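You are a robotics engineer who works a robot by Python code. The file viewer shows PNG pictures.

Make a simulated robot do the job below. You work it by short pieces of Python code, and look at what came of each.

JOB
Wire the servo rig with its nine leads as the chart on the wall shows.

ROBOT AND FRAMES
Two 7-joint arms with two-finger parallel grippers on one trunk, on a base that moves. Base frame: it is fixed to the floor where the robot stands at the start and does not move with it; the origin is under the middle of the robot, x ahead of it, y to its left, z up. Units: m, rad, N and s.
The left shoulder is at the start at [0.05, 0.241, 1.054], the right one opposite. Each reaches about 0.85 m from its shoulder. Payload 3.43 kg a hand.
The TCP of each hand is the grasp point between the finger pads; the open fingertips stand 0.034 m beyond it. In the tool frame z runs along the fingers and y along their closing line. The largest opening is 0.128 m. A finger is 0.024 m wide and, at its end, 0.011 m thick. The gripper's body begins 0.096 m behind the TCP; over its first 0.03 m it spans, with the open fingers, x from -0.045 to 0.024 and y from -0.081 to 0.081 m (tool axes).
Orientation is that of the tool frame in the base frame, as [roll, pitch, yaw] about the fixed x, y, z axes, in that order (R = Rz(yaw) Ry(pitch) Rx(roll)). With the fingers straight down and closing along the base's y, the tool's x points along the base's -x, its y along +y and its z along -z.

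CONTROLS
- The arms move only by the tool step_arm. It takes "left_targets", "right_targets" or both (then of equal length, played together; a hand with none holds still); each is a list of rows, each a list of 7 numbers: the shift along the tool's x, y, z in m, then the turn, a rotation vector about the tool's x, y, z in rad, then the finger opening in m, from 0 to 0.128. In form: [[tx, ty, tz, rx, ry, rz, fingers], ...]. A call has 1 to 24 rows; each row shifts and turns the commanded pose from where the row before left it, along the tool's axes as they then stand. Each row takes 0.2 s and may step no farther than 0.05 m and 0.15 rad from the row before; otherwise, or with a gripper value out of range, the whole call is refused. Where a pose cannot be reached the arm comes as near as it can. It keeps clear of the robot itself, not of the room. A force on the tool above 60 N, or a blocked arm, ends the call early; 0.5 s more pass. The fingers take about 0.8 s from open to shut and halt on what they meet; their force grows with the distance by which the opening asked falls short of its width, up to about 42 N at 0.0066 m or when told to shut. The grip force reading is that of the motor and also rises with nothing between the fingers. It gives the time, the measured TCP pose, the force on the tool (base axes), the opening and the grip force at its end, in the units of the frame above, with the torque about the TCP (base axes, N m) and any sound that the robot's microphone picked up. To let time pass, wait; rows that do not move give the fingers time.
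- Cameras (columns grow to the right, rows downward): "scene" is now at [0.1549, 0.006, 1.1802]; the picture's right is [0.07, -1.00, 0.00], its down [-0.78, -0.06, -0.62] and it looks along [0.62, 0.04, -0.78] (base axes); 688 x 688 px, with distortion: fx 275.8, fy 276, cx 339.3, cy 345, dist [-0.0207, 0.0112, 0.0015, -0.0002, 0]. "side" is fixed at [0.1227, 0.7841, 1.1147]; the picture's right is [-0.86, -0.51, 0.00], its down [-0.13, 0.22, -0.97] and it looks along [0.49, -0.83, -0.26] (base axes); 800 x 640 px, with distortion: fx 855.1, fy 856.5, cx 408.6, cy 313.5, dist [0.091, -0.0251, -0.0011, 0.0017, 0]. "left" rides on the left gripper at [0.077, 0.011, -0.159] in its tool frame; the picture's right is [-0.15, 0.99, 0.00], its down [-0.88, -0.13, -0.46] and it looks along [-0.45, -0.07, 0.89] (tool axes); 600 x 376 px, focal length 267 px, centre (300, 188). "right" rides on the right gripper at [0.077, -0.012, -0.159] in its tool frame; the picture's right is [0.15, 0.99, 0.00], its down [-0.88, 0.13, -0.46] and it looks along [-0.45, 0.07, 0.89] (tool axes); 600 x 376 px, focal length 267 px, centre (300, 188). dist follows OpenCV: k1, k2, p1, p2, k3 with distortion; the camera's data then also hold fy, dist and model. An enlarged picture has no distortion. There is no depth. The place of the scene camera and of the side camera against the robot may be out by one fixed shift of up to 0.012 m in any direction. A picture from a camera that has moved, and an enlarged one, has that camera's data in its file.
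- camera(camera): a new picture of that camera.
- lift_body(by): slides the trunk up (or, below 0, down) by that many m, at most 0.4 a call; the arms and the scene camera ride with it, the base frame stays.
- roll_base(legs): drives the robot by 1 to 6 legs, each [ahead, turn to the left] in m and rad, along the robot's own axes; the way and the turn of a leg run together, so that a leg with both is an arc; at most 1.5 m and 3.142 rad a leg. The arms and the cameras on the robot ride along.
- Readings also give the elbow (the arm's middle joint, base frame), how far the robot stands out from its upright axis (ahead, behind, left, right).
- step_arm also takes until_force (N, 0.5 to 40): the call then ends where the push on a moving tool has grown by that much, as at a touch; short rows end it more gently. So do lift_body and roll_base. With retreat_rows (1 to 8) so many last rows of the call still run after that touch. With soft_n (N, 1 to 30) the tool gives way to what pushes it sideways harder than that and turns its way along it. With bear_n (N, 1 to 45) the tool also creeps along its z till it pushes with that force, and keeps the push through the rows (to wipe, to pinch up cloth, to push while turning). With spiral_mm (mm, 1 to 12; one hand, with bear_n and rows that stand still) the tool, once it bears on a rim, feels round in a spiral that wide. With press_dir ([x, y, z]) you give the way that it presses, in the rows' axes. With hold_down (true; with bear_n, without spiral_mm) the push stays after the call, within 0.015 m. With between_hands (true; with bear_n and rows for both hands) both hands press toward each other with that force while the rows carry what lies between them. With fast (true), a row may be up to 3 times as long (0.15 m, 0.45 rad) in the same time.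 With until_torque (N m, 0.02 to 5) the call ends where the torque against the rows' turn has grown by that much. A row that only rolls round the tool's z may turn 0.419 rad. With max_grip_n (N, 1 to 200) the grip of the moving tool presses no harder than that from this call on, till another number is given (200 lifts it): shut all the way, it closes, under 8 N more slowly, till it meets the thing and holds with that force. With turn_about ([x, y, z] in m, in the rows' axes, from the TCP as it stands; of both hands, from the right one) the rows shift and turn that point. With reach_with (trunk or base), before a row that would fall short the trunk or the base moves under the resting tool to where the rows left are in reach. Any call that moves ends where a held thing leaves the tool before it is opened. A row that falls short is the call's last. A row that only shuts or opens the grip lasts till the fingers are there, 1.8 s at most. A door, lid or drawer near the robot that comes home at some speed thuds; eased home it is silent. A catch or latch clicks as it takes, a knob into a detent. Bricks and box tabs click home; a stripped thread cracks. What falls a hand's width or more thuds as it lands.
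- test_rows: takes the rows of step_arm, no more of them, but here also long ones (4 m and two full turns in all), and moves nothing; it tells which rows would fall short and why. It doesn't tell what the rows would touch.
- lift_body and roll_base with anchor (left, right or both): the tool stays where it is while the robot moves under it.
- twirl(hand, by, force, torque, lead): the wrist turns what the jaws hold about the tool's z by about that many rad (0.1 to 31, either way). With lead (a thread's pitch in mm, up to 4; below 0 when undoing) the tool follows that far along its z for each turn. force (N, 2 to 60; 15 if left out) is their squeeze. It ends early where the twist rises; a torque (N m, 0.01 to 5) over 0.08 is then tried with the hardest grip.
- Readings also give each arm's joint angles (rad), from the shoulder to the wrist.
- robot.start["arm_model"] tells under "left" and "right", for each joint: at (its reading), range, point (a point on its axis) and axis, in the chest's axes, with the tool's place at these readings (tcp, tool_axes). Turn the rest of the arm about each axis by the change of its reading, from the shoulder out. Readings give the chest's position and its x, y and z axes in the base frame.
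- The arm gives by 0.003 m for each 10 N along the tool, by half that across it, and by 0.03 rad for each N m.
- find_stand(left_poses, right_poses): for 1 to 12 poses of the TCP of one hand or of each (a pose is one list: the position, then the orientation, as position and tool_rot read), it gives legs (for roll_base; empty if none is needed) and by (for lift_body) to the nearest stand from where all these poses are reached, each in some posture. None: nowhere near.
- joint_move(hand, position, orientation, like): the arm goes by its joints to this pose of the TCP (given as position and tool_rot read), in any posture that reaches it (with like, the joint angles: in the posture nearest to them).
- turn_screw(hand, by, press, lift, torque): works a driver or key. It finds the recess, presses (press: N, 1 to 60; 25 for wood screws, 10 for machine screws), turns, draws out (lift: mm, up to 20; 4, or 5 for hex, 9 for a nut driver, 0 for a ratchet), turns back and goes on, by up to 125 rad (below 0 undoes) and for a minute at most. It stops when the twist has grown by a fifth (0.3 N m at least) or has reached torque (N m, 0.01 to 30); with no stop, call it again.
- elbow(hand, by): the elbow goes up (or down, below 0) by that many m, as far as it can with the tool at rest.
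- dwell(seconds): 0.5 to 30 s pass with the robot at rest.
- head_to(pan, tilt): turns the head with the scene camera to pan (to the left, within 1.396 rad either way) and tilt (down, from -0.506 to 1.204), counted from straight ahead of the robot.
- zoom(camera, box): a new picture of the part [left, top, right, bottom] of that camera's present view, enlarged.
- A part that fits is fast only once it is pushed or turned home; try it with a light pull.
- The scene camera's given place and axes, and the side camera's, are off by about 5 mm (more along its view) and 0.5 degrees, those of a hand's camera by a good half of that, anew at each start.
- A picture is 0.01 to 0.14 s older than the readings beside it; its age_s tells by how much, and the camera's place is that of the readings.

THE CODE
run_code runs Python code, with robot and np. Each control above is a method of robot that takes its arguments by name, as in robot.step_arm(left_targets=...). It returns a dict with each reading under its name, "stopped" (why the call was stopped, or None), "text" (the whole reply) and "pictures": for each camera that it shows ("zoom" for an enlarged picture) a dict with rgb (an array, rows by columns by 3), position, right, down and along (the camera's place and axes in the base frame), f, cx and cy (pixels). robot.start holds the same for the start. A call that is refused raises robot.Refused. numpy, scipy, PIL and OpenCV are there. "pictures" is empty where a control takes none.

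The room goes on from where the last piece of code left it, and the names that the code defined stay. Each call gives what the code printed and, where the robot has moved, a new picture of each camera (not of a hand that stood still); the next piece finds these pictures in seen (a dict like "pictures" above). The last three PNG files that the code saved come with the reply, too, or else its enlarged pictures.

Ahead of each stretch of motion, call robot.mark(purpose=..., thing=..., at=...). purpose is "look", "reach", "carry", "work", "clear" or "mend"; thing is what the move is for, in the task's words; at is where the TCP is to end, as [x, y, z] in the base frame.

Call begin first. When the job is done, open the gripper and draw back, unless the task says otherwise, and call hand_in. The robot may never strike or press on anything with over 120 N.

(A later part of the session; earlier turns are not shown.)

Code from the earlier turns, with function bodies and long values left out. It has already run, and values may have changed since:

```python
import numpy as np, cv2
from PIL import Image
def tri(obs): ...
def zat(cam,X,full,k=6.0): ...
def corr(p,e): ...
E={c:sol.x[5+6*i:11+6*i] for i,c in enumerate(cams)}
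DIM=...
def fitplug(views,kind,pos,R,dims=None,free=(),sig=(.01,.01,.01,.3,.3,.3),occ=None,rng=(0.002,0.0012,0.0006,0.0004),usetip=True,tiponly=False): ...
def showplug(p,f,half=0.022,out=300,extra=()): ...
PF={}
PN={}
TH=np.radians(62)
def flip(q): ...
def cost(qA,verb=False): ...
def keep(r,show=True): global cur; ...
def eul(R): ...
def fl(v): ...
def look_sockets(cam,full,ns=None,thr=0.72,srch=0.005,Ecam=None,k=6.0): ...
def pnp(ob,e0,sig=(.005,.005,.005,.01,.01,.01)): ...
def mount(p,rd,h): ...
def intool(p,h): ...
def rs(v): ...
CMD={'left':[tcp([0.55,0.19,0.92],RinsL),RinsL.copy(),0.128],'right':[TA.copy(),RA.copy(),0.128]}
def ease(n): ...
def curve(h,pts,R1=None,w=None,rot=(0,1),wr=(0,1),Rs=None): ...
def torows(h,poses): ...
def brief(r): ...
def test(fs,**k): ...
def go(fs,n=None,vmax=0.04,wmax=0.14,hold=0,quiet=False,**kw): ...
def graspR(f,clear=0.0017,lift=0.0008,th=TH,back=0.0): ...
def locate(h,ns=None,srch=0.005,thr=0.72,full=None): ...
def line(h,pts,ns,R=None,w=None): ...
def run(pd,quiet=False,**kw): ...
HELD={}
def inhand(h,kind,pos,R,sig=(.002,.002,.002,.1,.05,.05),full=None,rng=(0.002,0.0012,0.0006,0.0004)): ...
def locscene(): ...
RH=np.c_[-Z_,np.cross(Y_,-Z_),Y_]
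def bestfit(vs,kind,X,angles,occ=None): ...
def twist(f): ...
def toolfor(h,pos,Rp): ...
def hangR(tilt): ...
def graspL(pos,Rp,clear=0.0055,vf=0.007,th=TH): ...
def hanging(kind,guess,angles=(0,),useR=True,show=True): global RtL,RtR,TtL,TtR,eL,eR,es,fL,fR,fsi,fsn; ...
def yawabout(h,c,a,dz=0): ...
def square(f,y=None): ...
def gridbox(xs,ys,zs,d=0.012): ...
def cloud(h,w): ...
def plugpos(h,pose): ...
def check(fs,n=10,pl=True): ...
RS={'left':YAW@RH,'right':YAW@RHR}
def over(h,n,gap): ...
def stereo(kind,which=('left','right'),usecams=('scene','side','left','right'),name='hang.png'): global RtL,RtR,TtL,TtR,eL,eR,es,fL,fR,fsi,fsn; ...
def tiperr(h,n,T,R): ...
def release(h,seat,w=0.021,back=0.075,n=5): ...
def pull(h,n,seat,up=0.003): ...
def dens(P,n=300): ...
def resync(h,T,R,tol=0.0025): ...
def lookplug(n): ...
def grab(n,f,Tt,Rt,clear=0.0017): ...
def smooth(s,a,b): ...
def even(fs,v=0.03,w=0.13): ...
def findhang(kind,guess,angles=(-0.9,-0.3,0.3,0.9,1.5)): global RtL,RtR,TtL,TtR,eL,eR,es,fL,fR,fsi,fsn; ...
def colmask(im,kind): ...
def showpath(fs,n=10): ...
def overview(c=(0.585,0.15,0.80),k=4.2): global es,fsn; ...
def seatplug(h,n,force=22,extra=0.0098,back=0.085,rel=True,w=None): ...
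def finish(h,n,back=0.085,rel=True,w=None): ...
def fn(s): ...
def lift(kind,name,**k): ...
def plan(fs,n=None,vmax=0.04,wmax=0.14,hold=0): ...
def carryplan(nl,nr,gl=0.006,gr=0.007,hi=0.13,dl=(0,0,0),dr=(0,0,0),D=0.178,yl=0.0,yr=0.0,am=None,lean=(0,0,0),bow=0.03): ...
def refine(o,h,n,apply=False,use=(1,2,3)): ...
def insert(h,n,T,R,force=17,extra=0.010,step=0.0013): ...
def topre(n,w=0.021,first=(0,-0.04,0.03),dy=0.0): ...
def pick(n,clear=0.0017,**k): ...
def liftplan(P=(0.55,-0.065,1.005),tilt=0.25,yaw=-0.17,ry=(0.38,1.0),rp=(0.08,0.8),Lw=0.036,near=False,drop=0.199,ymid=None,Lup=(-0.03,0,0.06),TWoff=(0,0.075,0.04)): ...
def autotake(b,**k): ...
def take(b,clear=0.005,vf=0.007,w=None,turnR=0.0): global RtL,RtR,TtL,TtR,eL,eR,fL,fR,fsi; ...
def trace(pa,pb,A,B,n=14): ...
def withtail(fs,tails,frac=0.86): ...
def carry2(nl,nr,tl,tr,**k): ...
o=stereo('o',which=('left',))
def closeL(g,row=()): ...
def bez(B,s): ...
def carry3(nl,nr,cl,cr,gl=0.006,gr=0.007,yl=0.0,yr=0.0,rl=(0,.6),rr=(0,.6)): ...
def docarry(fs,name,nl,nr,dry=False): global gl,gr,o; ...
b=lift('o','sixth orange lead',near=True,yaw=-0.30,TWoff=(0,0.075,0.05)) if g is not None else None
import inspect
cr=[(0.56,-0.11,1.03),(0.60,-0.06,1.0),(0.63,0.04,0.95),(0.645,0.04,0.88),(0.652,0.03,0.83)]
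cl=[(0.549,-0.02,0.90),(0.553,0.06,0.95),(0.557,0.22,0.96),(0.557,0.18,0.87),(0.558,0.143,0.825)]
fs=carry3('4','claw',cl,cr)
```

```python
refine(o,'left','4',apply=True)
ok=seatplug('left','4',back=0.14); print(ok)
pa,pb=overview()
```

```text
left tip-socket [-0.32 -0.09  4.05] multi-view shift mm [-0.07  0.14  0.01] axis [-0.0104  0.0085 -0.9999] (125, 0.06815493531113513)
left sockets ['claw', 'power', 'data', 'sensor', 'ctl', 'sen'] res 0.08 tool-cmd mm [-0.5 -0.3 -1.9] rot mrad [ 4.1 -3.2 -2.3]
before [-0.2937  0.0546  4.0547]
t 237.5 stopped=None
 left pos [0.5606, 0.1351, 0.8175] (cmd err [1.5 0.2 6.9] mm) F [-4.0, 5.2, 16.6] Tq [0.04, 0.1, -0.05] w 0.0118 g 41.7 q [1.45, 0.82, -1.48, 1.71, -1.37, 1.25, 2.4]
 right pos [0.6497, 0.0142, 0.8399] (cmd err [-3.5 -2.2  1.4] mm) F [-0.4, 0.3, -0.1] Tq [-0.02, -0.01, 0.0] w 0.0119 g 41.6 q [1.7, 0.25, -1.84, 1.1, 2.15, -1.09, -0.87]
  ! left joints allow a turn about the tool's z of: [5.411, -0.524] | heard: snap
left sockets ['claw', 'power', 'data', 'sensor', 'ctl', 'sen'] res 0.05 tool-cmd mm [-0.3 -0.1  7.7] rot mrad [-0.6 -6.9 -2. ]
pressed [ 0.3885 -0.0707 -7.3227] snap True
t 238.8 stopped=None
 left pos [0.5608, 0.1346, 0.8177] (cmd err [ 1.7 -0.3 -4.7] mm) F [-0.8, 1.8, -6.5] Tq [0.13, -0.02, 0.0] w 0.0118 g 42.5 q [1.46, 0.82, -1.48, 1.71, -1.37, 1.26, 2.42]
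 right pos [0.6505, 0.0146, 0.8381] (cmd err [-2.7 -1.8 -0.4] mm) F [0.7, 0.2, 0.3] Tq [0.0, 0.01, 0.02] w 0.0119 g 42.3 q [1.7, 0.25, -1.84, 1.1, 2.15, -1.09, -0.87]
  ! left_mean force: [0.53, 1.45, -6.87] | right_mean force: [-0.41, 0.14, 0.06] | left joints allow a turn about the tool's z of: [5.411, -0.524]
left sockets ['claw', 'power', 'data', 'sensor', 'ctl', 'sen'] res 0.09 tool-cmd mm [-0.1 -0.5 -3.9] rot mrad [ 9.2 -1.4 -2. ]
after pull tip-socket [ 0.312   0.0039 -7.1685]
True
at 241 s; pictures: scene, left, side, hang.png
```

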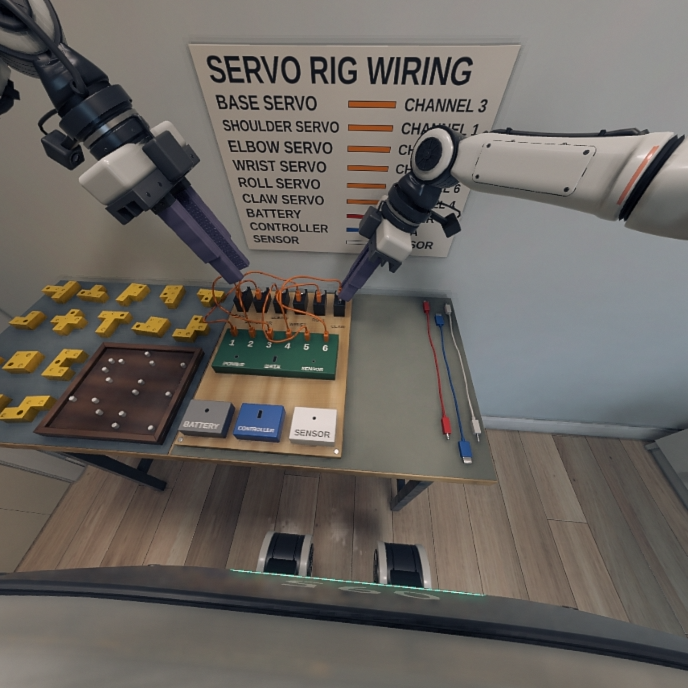

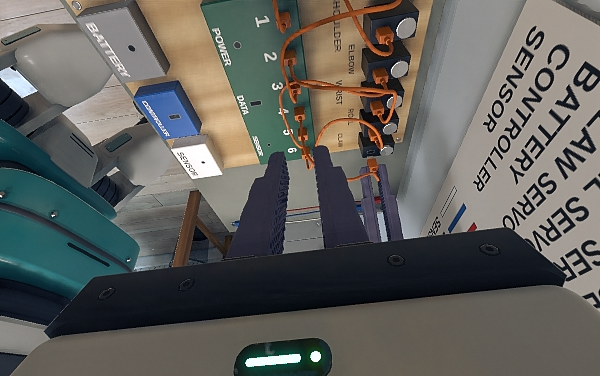

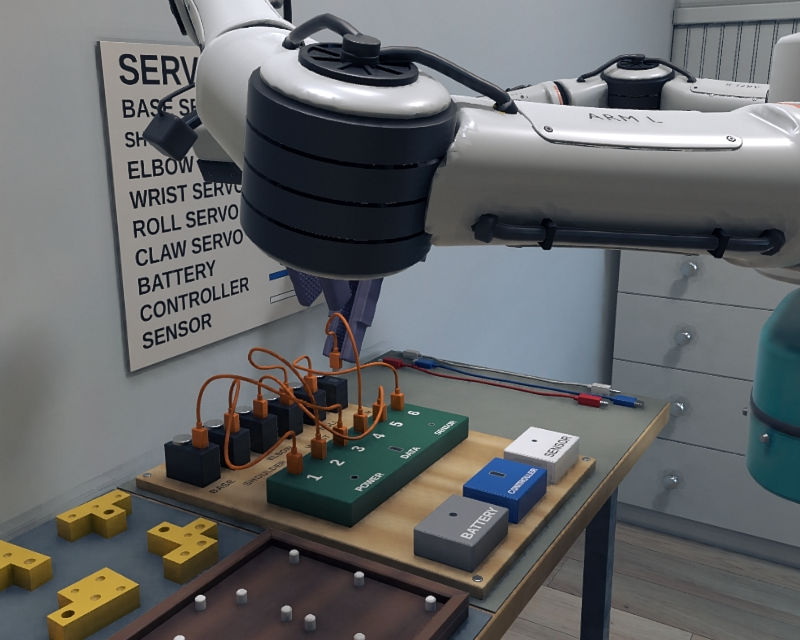

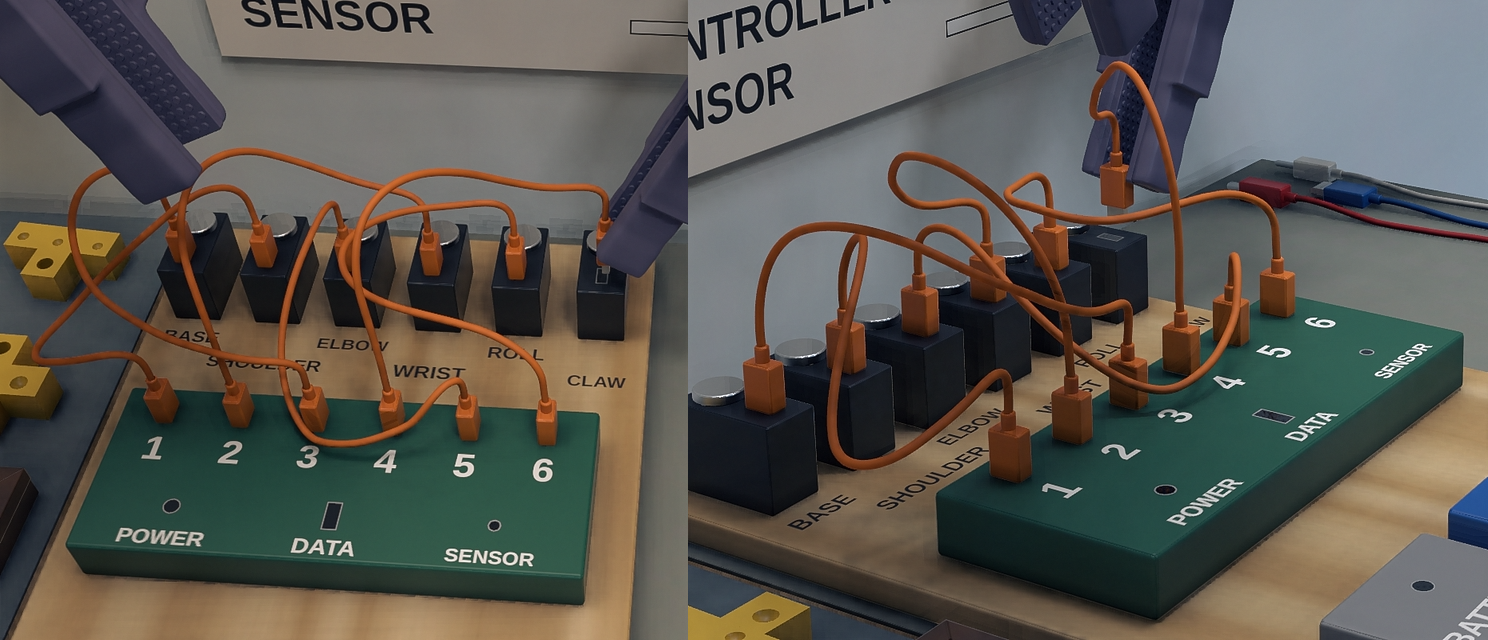

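```python
ok=seatplug('right','claw',back=0.10); print(ok)
pa,pb=overview()
```

```text
right sockets ['claw', 'power', 'data', 'sensor', 'batt', 'ctl', 'sen'] res 0.08 tool-cmd mm [-3.  -1.7  0.4] rot mrad [-2.4 -7.   1.3]
before [-2.6934 -1.8094  7.3   ]
t 244.6 stopped=None
 left pos [0.5598, 0.1938, 0.9534] (cmd err [ 0.7 -0.7 -0.1] mm) F [0.5, 0.1, -1.0] Tq [0.01, -0.02, 0.01] w 0.0206 g 0.0 q [1.66, 0.9, -1.34, 1.62, -1.18, 1.56, 2.36]
 right pos [0.6539, 0.0161, 0.8241] (cmd err [-2.  -2.1  9.9] mm) F [-2.3, -1.2, 16.7] Tq [0.29, 0.05, 0.08] w 0.0119 g 41.9 q [1.66, 0.24, -1.82, 1.08, 2.14, -1.07, -0.9]
  ! right joints allow a turn about the tool's z of: [4.189, -2.094] | heard: snap
right sockets ['data', 'sensor', 'batt', 'ctl', 'sen'] res 0.10 tool-cmd mm [-3.  -2.   9.6] rot mrad [ 12.1 -11.    2.7]
pressed [ 0.1638  0.3666 -7.378 ] snap True
t 245.9 stopped=None
 left pos [0.5597, 0.1944, 0.9517] (cmd err [ 0.6 -0.1 -1.8] mm) F [-0.7, -0.2, 0.4] Tq [-0.02, -0.03, -0.01] w 0.0206 g 0.0 q [1.66, 0.9, -1.34, 1.62, -1.18, 1.56, 2.36]
 right pos [0.6529, 0.0178, 0.8239] (cmd err [-3.  -0.4 -2.1] mm) F [-1.5, 2.5, -4.3] Tq [-0.02, 0.03, 0.03] w 0.0119 g 41.8 q [1.66, 0.23, -1.82, 1.07, 2.13, -1.09, -0.88]
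  ! left_mean force: [0.03, -0.05, 0.16] | right_mean force: [-1.54, 1.29, -3.29] | right joints allow a turn about the tool's z of: [4.189, -2.094]
right sockets ['data', 'sensor', 'batt', 'ctl', 'sen'] res 0.11 tool-cmd mm [-2.7 -1.4 -1.8] rot mrad [-3.7 -3.9  3.9]
after pull tip-socket [ 0.082   0.2593 -7.3597]
True
at 248 s; pictures: scene, right, side, hang.png
```

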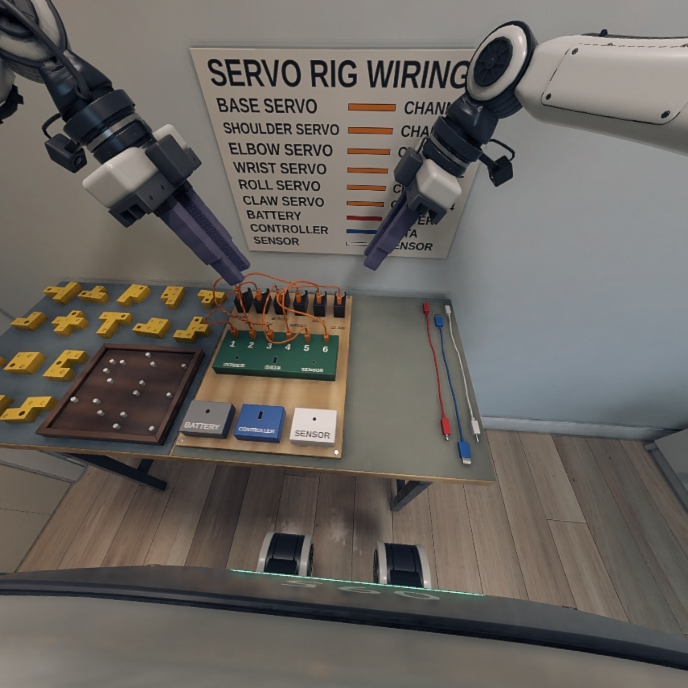

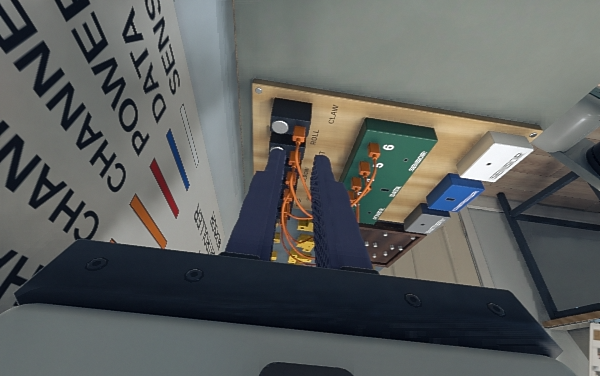

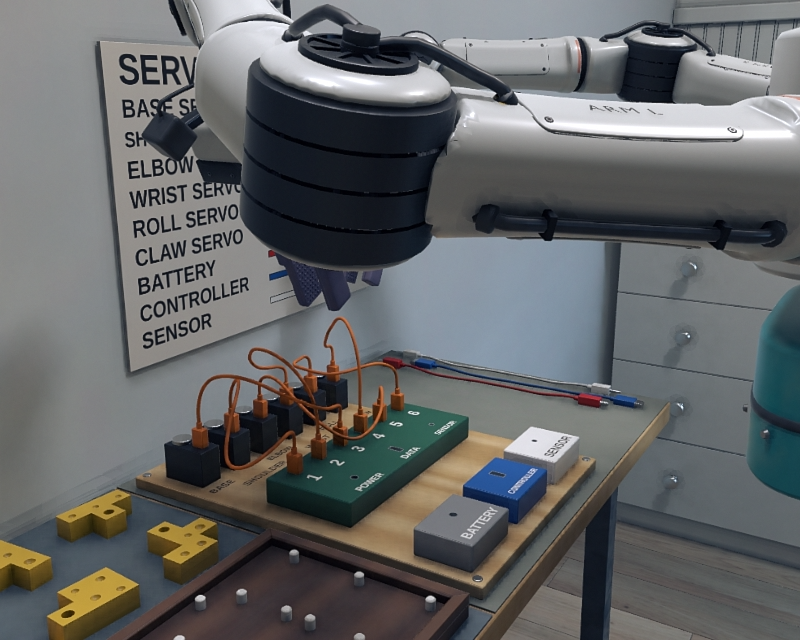

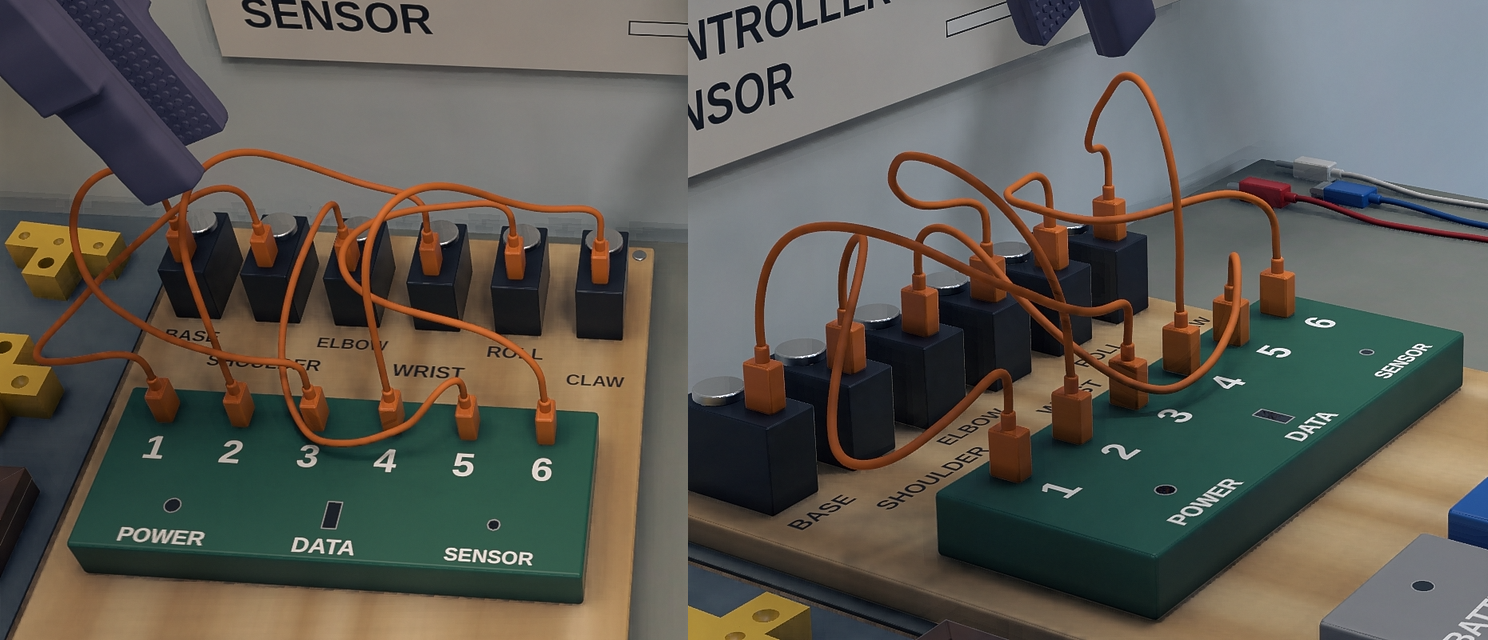

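```python
print(TH, DIM)
fsn,es=locscene(); fsi=robot.camera(camera='side')['pictures']['side']
rows=[]
for n in 'rbw':
    print(n,PF[n])
    vs=[corr(zat(c,PF[n]['pos']-[0.008,0,0],corr(fu,e)),e) for c,fu,e in [('scene',fsn,es),('side',fsi,E['side'])]]
    f=dict(PF[n]); f['d']=np.array(DIM[n])
    g=fitplug(vs,n,f['pos'],f['R'],sig=(.003,.003,.0005,.02,.02,.1),usetip=False)
    print(g)
    rows.append(np.hstack([showplug(p,f,0.03,380) for p in vs]+[showplug(p,g,0.03,380) for p in vs]))
Image.fromarray(np.vstack(rows)).save('hang.png')
```

```text
1.0821041362364843 {'o': [np.float64(0.01769558513481765), np.float64(0.012663513089358331), np.float64(0.007648594003005743), np.float64(0.007189363689368745), np.float64(0.008434293812999524), np.float64(0.0036801680816505858)], 'b': [0.0236, 0.0157, 0.0074, 0.0095, 0.0117, 0.0045], 'r': [0.0256, 0.0106, 0.0106, 0.0092, 0.0054, 0.0054], 'w': [0.0218, 0.0097, 0.0097, 0.014, 0.0035, 0.0035]}
r {'pos': array([ 0.7044, -0.1524,  0.746 ]), 'R': array([[ 1.    ,  0.0027,  0.0096],
       [-0.0026,  0.9999, -0.014 ],
       [-0.0096,  0.014 ,  0.9999]]), 'd': array([0.0256, 0.0104, 0.0107, 0.0057, 0.0013, 0.0055]), 'q': (205, 0.06912156772786586), 'kind': 'r'}
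{'pos': array([ 0.7045, -0.1523,  0.746 ]), 'R': array([[ 1.    ,  0.0002,  0.0052],
       [-0.0001,  1.    , -0.0068],
       [-0.0052,  0.0068,  1.    ]]), 'd': array([0.0256, 0.0106, 0.0106, 0.0092, 0.0054, 0.0054]), 'q': (180, 0.06063644791744585), 'kind': 'r'}
b {'pos': array([ 0.6665, -0.1763,  0.7446]), 'R': array([[ 1.    ,  0.007 ,  0.0054],
       [-0.0071,  0.9998,  0.0161],
       [-0.0053, -0.0162,  0.9999]]), 'd': array([0.0235, 0.0157, 0.0072, 0.009 , 0.0116, 0.0047]), 'q': (218, 0.07035381438754341), 'kind': 'b'}
{'pos': array([ 0.6665, -0.1763,  0.7447]), 'R': array([[ 1.    ,  0.0021, -0.0002],
       [-0.0021,  1.    , -0.0015],
       [ 0.0002,  0.0015,  1.    ]]), 'd': array([0.0236, 0.0157, 0.0074, 0.0095, 0.0117, 0.0045]), 'q': (171, 0.06117494073160315), 'kind': 'b'}
w {'pos': array([ 0.7009, -0.2007,  0.7447]), 'R': array([[ 0.9987,  0.0129,  0.0486],
       [-0.014 ,  0.9996,  0.0232],
       [-0.0483, -0.0238,  0.9985]]), 'd': array([0.0218, 0.01  , 0.0095, 0.0153, 0.    , 0.0035]), 'q': (213, 0.11372889672338633), 'kind': 'w'}
{'pos': array([ 0.7009, -0.2005,  0.7454]), 'R': array([[ 1.    ,  0.0014,  0.004 ],
       [-0.0014,  1.    ,  0.0014],
       [-0.004 , -0.0014,  1.    ]]), 'd': array([0.0218, 0.0097, 0.0097, 0.014 , 0.0035, 0.0035]), 'q': (157, 0.0336155979160219), 'kind': 'w'}
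at 248 s; pictures: hang.png
```

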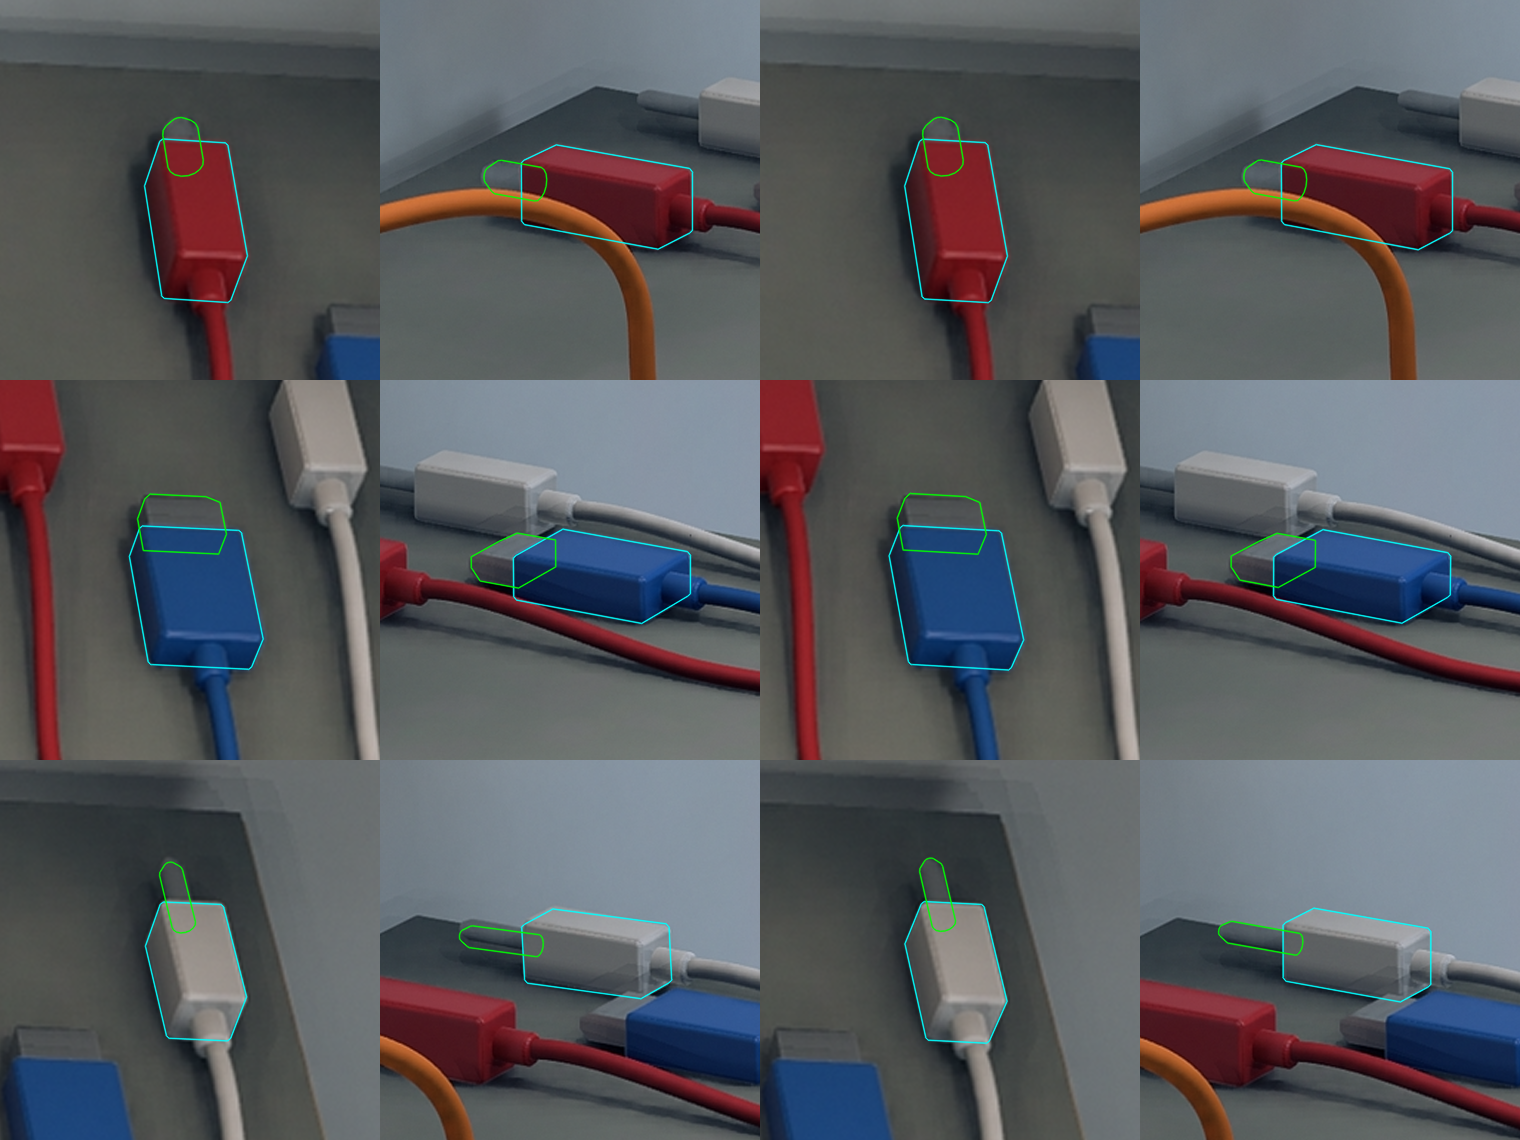

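```python
for n in 'rbw':
    vs=[corr(zat(c,PF[n]['pos']-[0.008,0,0],corr(fu,e)),e) for c,fu,e in [('scene',fsn,es),('side',fsi,E['side'])]]
    g=fitplug(vs,n,PF[n]['pos'],np.eye(3),sig=(.003,.003,.0005,.01,.01,.1),usetip=False); PF[n]=g
    print(n,g['pos'],g['R'][:,0],g['q'])
g=pick('r',clear=0.0025,w=0.0185,first=(-0.02,-0.04,0.02))
```

```text
r [ 0.7046 -0.1523  0.746 ] [ 1.     -0.0006 -0.004 ] (181, 0.06090737081304185)
b [ 0.6665 -0.1763  0.7447] [ 1.     -0.0021  0.0007] (170, 0.05857732082607332)
w [ 0.7009 -0.2005  0.7454] [ 1.      0.0001 -0.    ] (159, 0.030210636014903803)
s, hand gap, xmax, zminL, zminR, plug distance
[[0.    0.1   0.2   0.3   0.4   0.5   0.6   0.7   0.8   0.9   1.   ]
 [0.18  0.202 0.229 0.237 0.235 0.226 0.225 0.232 0.247 0.25  0.252]
 [0.73  0.72  0.706 0.688 0.678 0.681 0.685 0.688 0.69  0.693 0.695]
 [0.918 0.918 0.918 0.918 0.918 0.918 0.918 0.918 0.918 0.918 0.918]
 [0.883 0.885 0.881 0.873 0.857 0.841 0.824 0.808 0.794 0.775 0.761]]
19 rows: every row is in reach
t 252.3 stopped=None
 left pos [0.5594, 0.194, 0.9517] (cmd err [ 0.3 -0.5 -1.8] mm) F [0.1, 0.5, 0.3] Tq [0.03, 0.02, -0.05] w 0.0206 g 0.1 q [1.67, 0.9, -1.35, 1.62, -1.17, 1.56, 2.35]
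 right pos [0.6585, -0.1534, 0.7859] (cmd err [-0.7 -1.1 -1.4] mm) F [0.4, -0.1, -0.6] Tq [-0.05, 0.0, -0.04] w 0.0189 g 0.1 q [1.66, 0.58, -2.22, 1.99, 0.17, -1.22, -1.09]
  ! right joints allow a turn about the tool's z of: [5.76, -2.269]
right sockets [] res 9.00 tool-cmd mm [-2.4  0.3  0.4] rot mrad [ 0.7 -2.6 -0.2]
plug [ 0.7045 -0.1504  0.746 ] [ 1.      0.0035 -0.0032] (95, 0.026825800637099256) moved mm [-0.0888  1.9329 -0.0513]
t 254.6 stopped=None
 left pos [0.5593, 0.194, 0.9516] (cmd err [ 0.2 -0.5 -1.9] mm) F [-0.1, 0.9, -0.4] Tq [0.01, -0.02, 0.0] w 0.0206 g 0.1 q [1.67, 0.91, -1.36, 1.63, -1.17, 1.55, 2.35]
 right pos [0.6672, -0.153, 0.7663] (cmd err [-1.6 -2.1 -0.4] mm) F [0.9, -0.2, 0.2] Tq [-0.03, -0.01, 0.0] w 0.0095 g 41.7 q [1.56, 0.58, -2.16, 1.91, 0.11, -1.19, -1.13]
  ! left_mean force: [0.14, -0.1, -0.16] | right_mean force: [-0.19, -0.04, 0.33] | right joints allow a turn about the tool's z of: [5.76, -2.269]
right sockets [] res 9.00 tool-cmd mm [-1.3 -1.8  0.7] rot mrad [-4.4 -1.8 -0.4]
held [-0.0013 -0.0002  0.0432] [ 0.4638 -0.0012  0.8859] (11, 0.04185162975472143)
at 255 s; pictures: scene, right, side, hang.png
```

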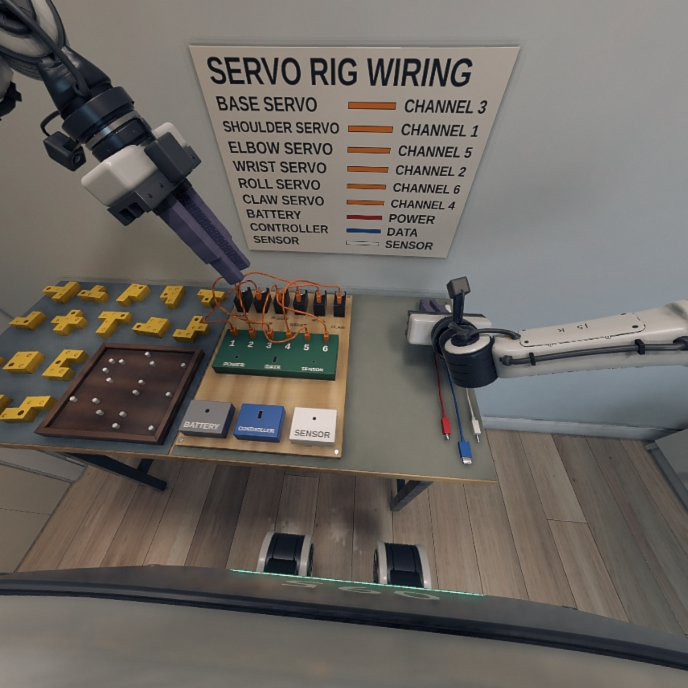

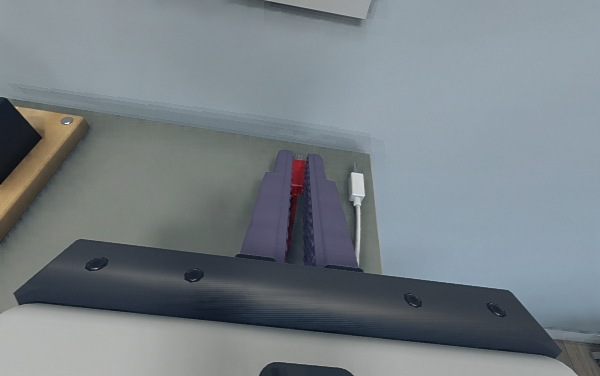

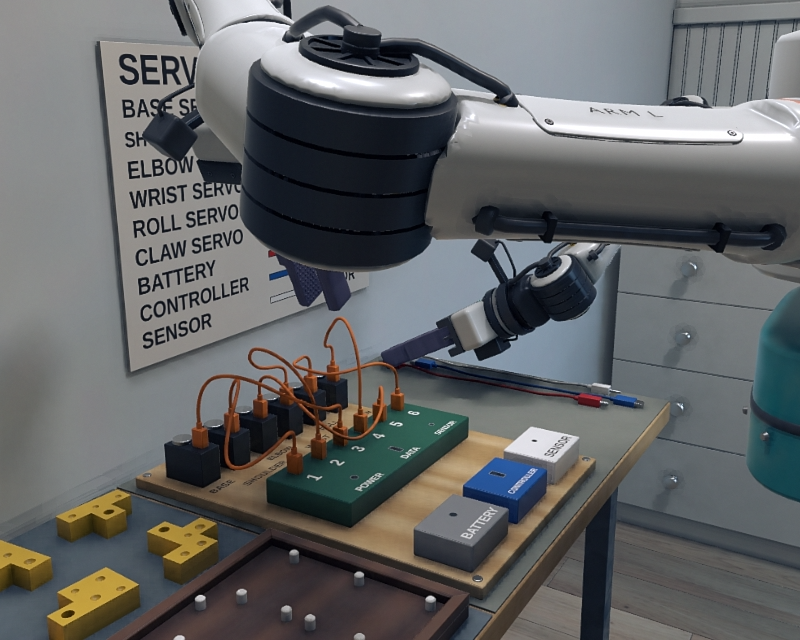

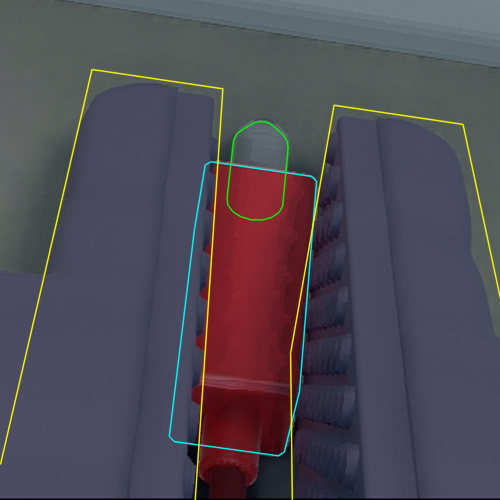

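```python
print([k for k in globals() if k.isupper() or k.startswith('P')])
try:
    for k in PN: print(k,PN[k]['pos'] if isinstance(PN[k],dict) else PN[k])
except Exception as e: print(e)
for k in PF: print(k,PF[k]['pos'])
fsn,es=locscene(); fsi=robot.camera(camera='side')['pictures']['side']
pa=corr(zat('scene',(0.52,-0.17,0.745),corr(fsn,es),3.5),es); pb=corr(zat('side',(0.52,-0.17,0.745),corr(fsi,E['side']),2.6),E['side'])
Image.fromarray(np.hstack([pa['rgb'][:640],pb['rgb']])).save('hang.png')
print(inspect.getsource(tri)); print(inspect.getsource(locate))
```

```text
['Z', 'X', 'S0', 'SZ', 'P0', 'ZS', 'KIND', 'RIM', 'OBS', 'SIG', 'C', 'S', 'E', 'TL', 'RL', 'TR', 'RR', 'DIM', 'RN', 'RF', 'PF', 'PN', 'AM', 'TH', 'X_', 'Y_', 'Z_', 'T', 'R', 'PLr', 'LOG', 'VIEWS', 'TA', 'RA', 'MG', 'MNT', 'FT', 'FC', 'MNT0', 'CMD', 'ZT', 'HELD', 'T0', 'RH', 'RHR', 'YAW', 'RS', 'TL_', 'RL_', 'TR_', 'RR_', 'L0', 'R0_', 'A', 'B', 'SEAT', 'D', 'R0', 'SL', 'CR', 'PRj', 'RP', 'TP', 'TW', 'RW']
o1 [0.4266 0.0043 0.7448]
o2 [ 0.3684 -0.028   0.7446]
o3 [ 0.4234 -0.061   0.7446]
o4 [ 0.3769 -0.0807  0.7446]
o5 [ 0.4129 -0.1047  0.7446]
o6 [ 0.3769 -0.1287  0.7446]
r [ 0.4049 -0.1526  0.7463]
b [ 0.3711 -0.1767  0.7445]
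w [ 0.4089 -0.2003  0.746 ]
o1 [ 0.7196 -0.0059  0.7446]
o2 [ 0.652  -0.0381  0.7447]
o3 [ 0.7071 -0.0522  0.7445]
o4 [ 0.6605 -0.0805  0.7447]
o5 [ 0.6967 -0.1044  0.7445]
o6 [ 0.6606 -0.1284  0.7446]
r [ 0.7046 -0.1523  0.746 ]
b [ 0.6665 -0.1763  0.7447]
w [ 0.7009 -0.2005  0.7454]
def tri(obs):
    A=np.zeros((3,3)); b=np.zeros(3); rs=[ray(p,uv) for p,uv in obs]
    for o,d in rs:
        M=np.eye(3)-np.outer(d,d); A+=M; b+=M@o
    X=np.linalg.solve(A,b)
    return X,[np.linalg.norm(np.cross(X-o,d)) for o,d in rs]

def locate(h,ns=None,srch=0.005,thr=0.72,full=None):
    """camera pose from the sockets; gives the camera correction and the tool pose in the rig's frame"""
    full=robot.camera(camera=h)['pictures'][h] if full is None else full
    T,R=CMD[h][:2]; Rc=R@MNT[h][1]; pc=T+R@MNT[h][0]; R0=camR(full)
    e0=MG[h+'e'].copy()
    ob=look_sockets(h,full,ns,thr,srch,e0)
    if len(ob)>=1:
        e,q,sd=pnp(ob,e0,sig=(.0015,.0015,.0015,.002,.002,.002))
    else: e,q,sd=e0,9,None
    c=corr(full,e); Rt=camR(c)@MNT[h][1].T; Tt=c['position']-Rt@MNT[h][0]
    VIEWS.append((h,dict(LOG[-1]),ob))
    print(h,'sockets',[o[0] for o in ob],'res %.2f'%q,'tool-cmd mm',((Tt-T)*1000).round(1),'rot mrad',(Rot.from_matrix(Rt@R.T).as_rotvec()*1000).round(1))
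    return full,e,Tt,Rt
at 255 s; pictures: hang.png
```

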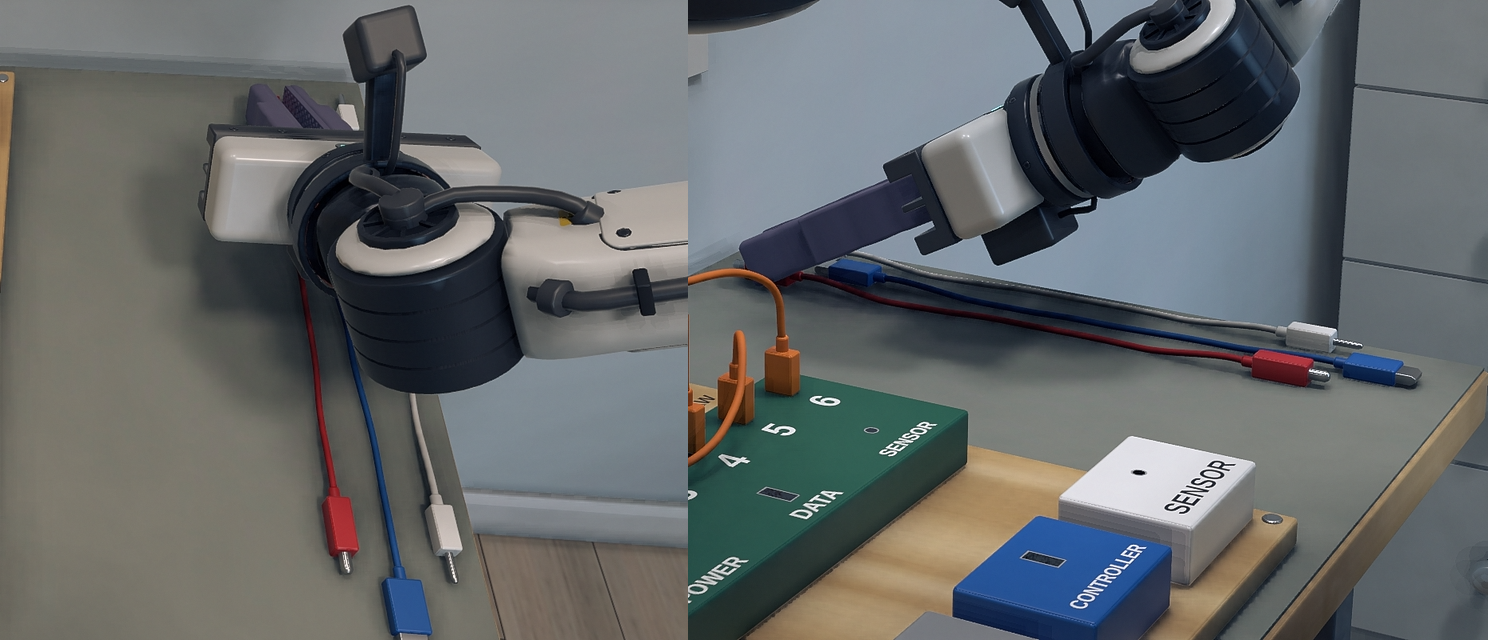

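```python
pa,pb=overview()
A=[(390,385),(365,290),(370,230),(400,195),(440,185),(500,203),(590,212),(600,240)]
B=[(x-688,y) for x,y in [(1180,325),(1177,250),(1173,180),(1160,110),(1145,83),(1125,73),(1108,85),(1095,108),(1088,147),(1105,155),(1108,195)]]
trace(pa,pb,A,B,n=14)
fs,hang=liftplan(yaw=-0.30,TWoff=(0,0.075,0.05),Lup=(-0.015,-0.04,0.02))
check(fs,pl=False)
print(np.array([fs['left'](s)[0] for s in np.linspace(0,1,11)]).round(3).T)
print(np.array([plugpos('right',fs['right'](s)) for s in np.linspace(0,1,11)]).round(3).T)
print(RS, RH)
```

```text
[[0.56, 0.124, 0.803]]
[[0.561, 0.125, 0.821]]
[[0.56, 0.126, 0.841]]
[[0.562, 0.127, 0.859]]
[[0.566, 0.125, 0.874], [0.582, 0.131, 0.858]]
[[0.573, 0.122, 0.883], [0.598, 0.13, 0.862]]
[[0.585, 0.115, 0.887], [0.6, 0.12, 0.874]]
[[0.597, 0.105, 0.884], [0.604, 0.107, 0.878]]
[[0.601, 0.093, 0.88], [0.616, 0.097, 0.868]]
[[0.604, 0.081, 0.873], [0.629, 0.087, 0.851]]
[[0.61, 0.068, 0.866], [0.64, 0.073, 0.841]]
[[0.619, 0.054, 0.86], [0.65, 0.058, 0.834]]
[[0.625, 0.042, 0.852], [0.655, 0.045, 0.827]]
[[0.624, 0.037, 0.836], [0.647, 0.039, 0.815]]
s, hand gap, xmax, zminL, zminR, plug distance
[[0.    0.1   0.2   0.3   0.4   0.5   0.6   0.7   0.8   0.9   1.   ]
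 [0.256 0.249 0.247 0.248 0.24  0.226 0.216 0.22  0.203 0.173 0.125]
 [0.704 0.697 0.685 0.669 0.651 0.669 0.686 0.673 0.649 0.624 0.624]
 [0.918 0.918 0.918 0.918 0.923 0.926 0.923 0.914 0.897 0.878 0.861]
 [0.74  0.777 0.815 0.853 0.89  0.924 0.954 0.977 0.993 1.006 1.011]]
[[0.559 0.559 0.559 0.559 0.555 0.551 0.549 0.549 0.549 0.55  0.55 ]
 [0.195 0.195 0.195 0.195 0.183 0.167 0.149 0.129 0.107 0.085 0.068]
 [0.954 0.954 0.954 0.954 0.958 0.962 0.959 0.95  0.933 0.914 0.897]]
[[ 0.706  0.699  0.685  0.665  0.643  0.62   0.597  0.577  0.561  0.552  0.55 ]
 [-0.151 -0.151 -0.152 -0.152 -0.151 -0.147 -0.141 -0.13  -0.114 -0.093 -0.065]
 [ 0.745  0.782  0.818  0.853  0.887  0.918  0.946  0.969  0.988  1.     1.005]]
{'left': array([[ 0.    , -1.    , -0.0011],
       [ 0.    , -0.0011,  1.    ],
       [-1.    ,  0.    ,  0.    ]]), 'right': array([[ 0.    ,  1.    ,  0.0011],
       [ 0.    ,  0.0011, -1.    ],
       [-1.    ,  0.    ,  0.    ]])} [[-0. -1.  0.]
 [-0.  0.  1.]
 [-1.  0.  0.]]
at 255 s; pictures: hang.png
```

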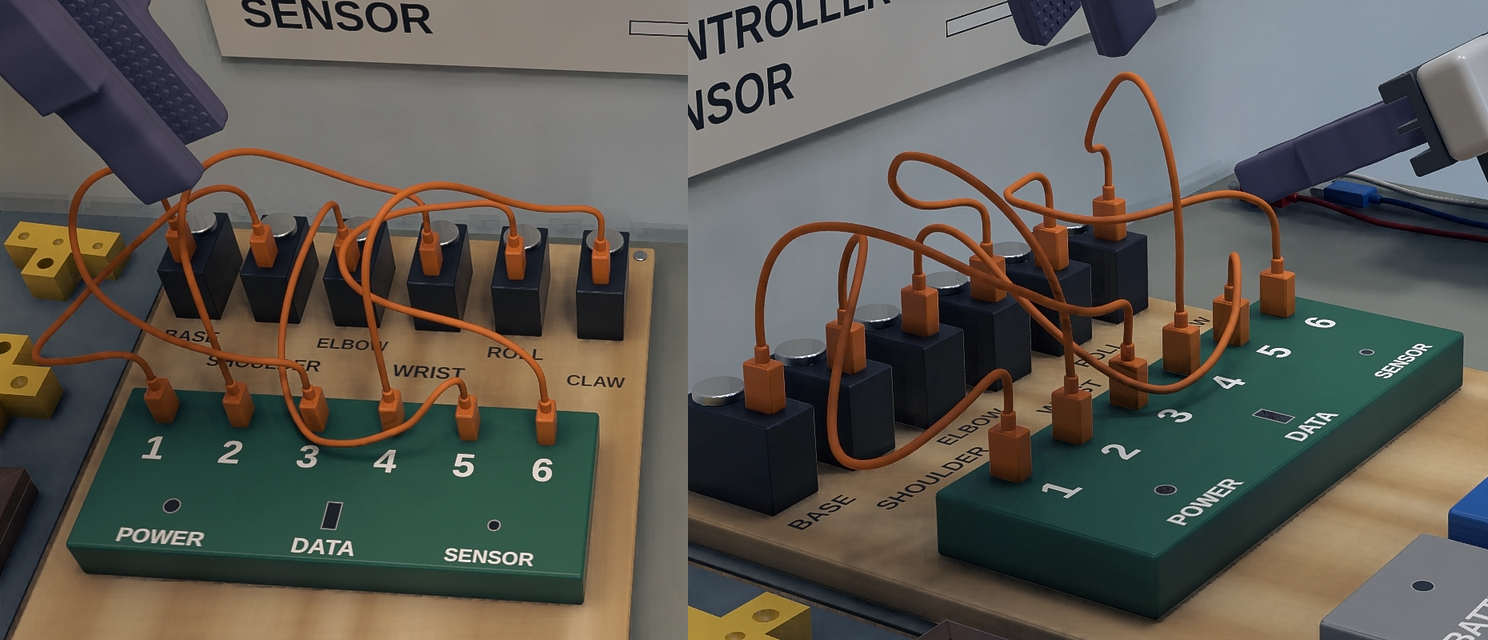

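```python
b=lift('r','red battery lead',P=(0.54,-0.065,1.005),yaw=-0.30,TWoff=(0,0.075,0.055),Lup=(-0.02,-0.04,0.02))
```

```text
s, hand gap, xmax, zminL, zminR, plug distance
[[0.    0.1   0.2   0.3   0.4   0.5   0.6   0.7   0.8   0.9   1.   ]
 [0.256 0.249 0.247 0.248 0.24  0.226 0.216 0.219 0.202 0.174 0.125]
 [0.704 0.697 0.684 0.667 0.647 0.664 0.68  0.665 0.64  0.615 0.614]
 [0.918 0.918 0.918 0.918 0.923 0.926 0.925 0.917 0.902 0.883 0.866]
 [0.74  0.777 0.815 0.853 0.89  0.924 0.954 0.977 0.993 1.006 1.011]]
max turn 0.13888494959591163
24 rows: every row is in reach
t 260.1 stopped=None
 left pos [0.5415, 0.0686, 0.8997] (cmd err [ 1.5  0.2 -2.5] mm) F [0.0, 0.3, -0.2] Tq [0.03, 0.01, -0.03] w 0.0357 g 0.1 q [1.58, 0.7, -1.41, 1.76, -1.29, 1.31, 2.62]
 right pos [0.5348, -0.0778, 1.0458] (cmd err [-1.7 -1.9 -0.9] mm) F [-0.3, -0.8, 0.2] Tq [-0.03, 0.04, 0.03] w 0.0095 g 42.0 q [2.31, 0.49, -1.89, 1.56, 2.28, -1.42, -0.28]
  ! left joints allow a turn about the tool's z of: [5.585, -0.349] | right joints allow a turn about the tool's z of: [3.665, -2.793]
left sockets ['sensor', 'ctl', 'sen'] res 0.05 tool-cmd mm [ 0.6 -0.9 -1.1] rot mrad [ 4.  -1.5 -0.5]
right sockets ['sensor', 'batt', 'ctl', 'sen'] res 0.03 tool-cmd mm [-2.5 -0.8 -0.6] rot mrad [-0.8 -3.1  0.3]
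blob [ 0.5423 -0.0282  0.8161] 3.9984753727912903
hanging [ 0.5415 -0.0289  0.8029] [-0.0342 -0.0462 -0.9983] twist 85.4 (364, 0.08892563559444336)
at 262 s; pictures: scene, right, left, side, hang.png
```

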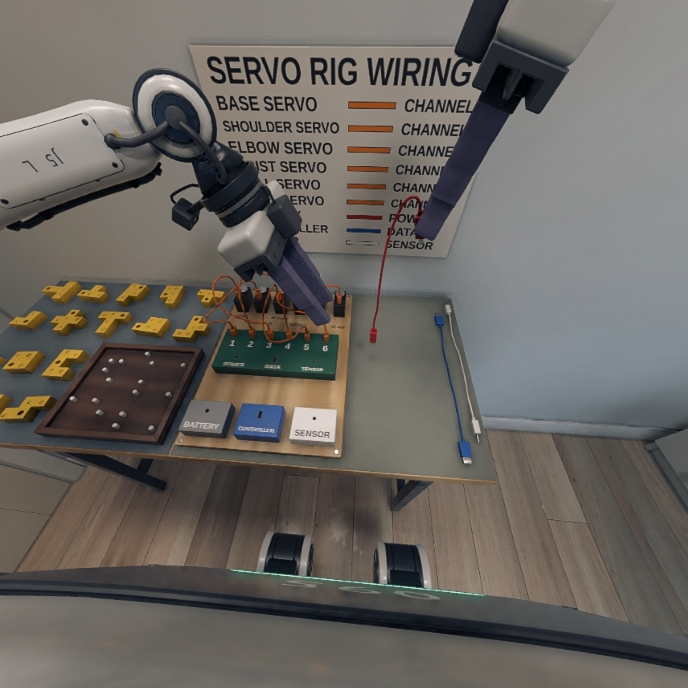

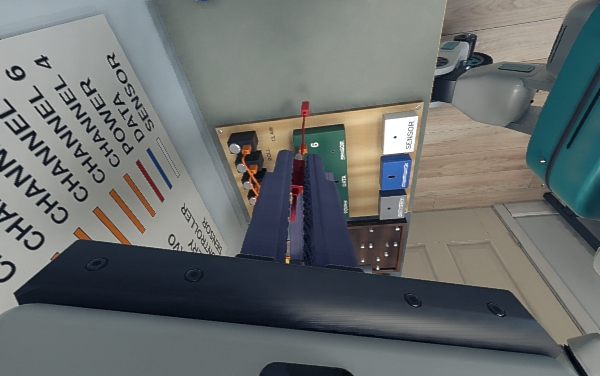

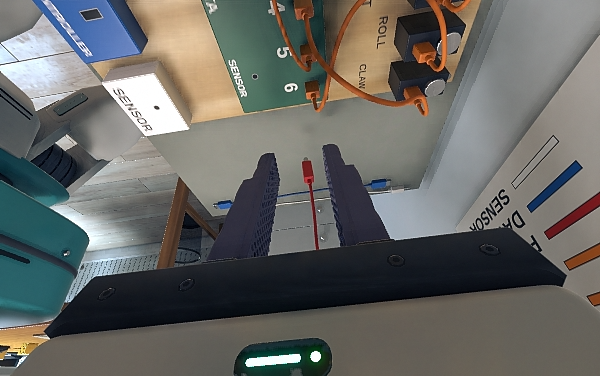

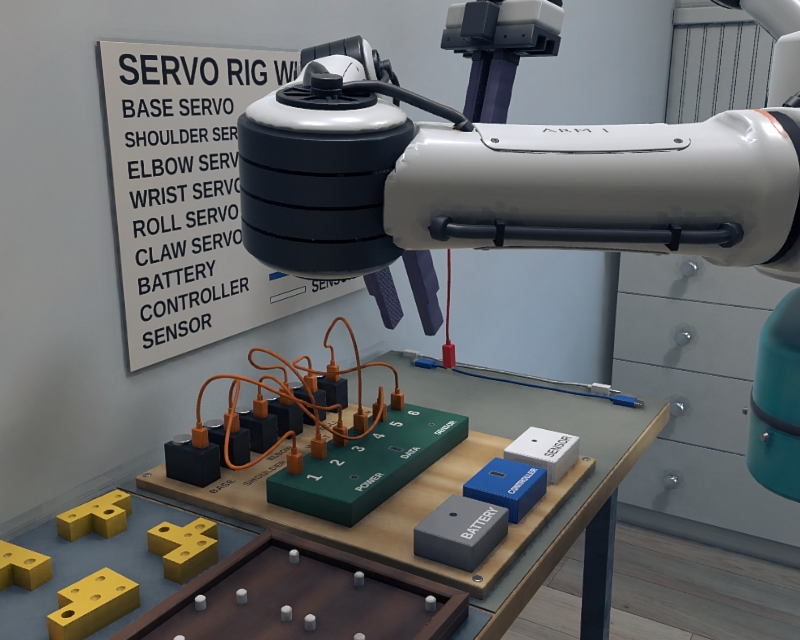

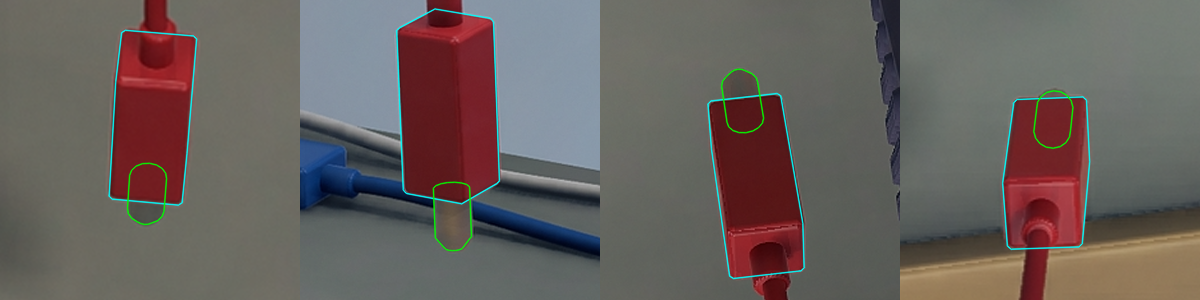

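```python
f=take(b,clear=0.006)
print(HELD)
```

```text
left sockets ['sen'] res 0.00 tool-cmd mm [-0.6 -1.3 -2.2] rot mrad [ 4.4  1.8 -1.5]
right sockets ['sensor', 'batt', 'ctl', 'sen'] res 0.03 tool-cmd mm [-2.6 -0.8 -0.7] rot mrad [-0.3 -3.4  0.2]
in tool [0.0109 0.0027 0.0417] off mm [ 2.2411  2.6513 -0.9112] twist 84.6 (228, 0.05187892144238733)
t 265.3 stopped=None
 left pos [0.5416, -0.0159, 0.8437] (cmd err [-0.3 -0.2 -3. ] mm) F [0.1, 0.1, 0.7] Tq [-0.01, 0.02, 0.01] w 0.0098 g 41.5 q [1.5, 0.46, -1.48, 1.63, -1.4, 1.21, 2.62]
 right pos [0.5349, -0.0778, 1.0461] (cmd err [-1.6 -1.9 -0.6] mm) F [-0.1, -0.1, -0.3] Tq [-0.01, -0.01, 0.0] w 0.0095 g 41.6 q [2.31, 0.49, -1.89, 1.56, 2.27, -1.42, -0.28]
  ! left_mean force: [-0.07, -0.01, -0.17] | right_mean force: [-0.01, 0.19, -0.16] | left joints allow a turn about the tool's z of: [5.585, -0.349]
held [ 0.0107 -0.0003  0.0416] [ 0.4345 -0.0004  0.9006] (18, 0.042611686405568484)
{'right': {'pos': array([-0.0013, -0.0002,  0.0432]), 'R': array([[ 0.4638,  0.    ,  0.8859],
       [ 0.    , -1.    ,  0.    ],
       [ 0.8859,  0.    , -0.4638]]), 'd': array([0.0256, 0.0106, 0.0106, 0.0092, 0.0054, 0.0054]), 'q': (11, 0.04185162975472143), 'kind': 'r'}, 'left': {'pos': array([ 0.0107, -0.0003,  0.0416]), 'R': array([[ 0.4345,  0.    ,  0.9006],
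       [ 0.    , -1.    ,  0.    ],
       [ 0.9006,  0.    , -0.4345]]), 'd': array([0.0256, 0.0106, 0.0106, 0.0092, 0.0054, 0.0054]), 'q': (18, 0.042611686405568484), 'kind': 'r'}}
at 265 s; pictures: scene, left, side, hang.png
```

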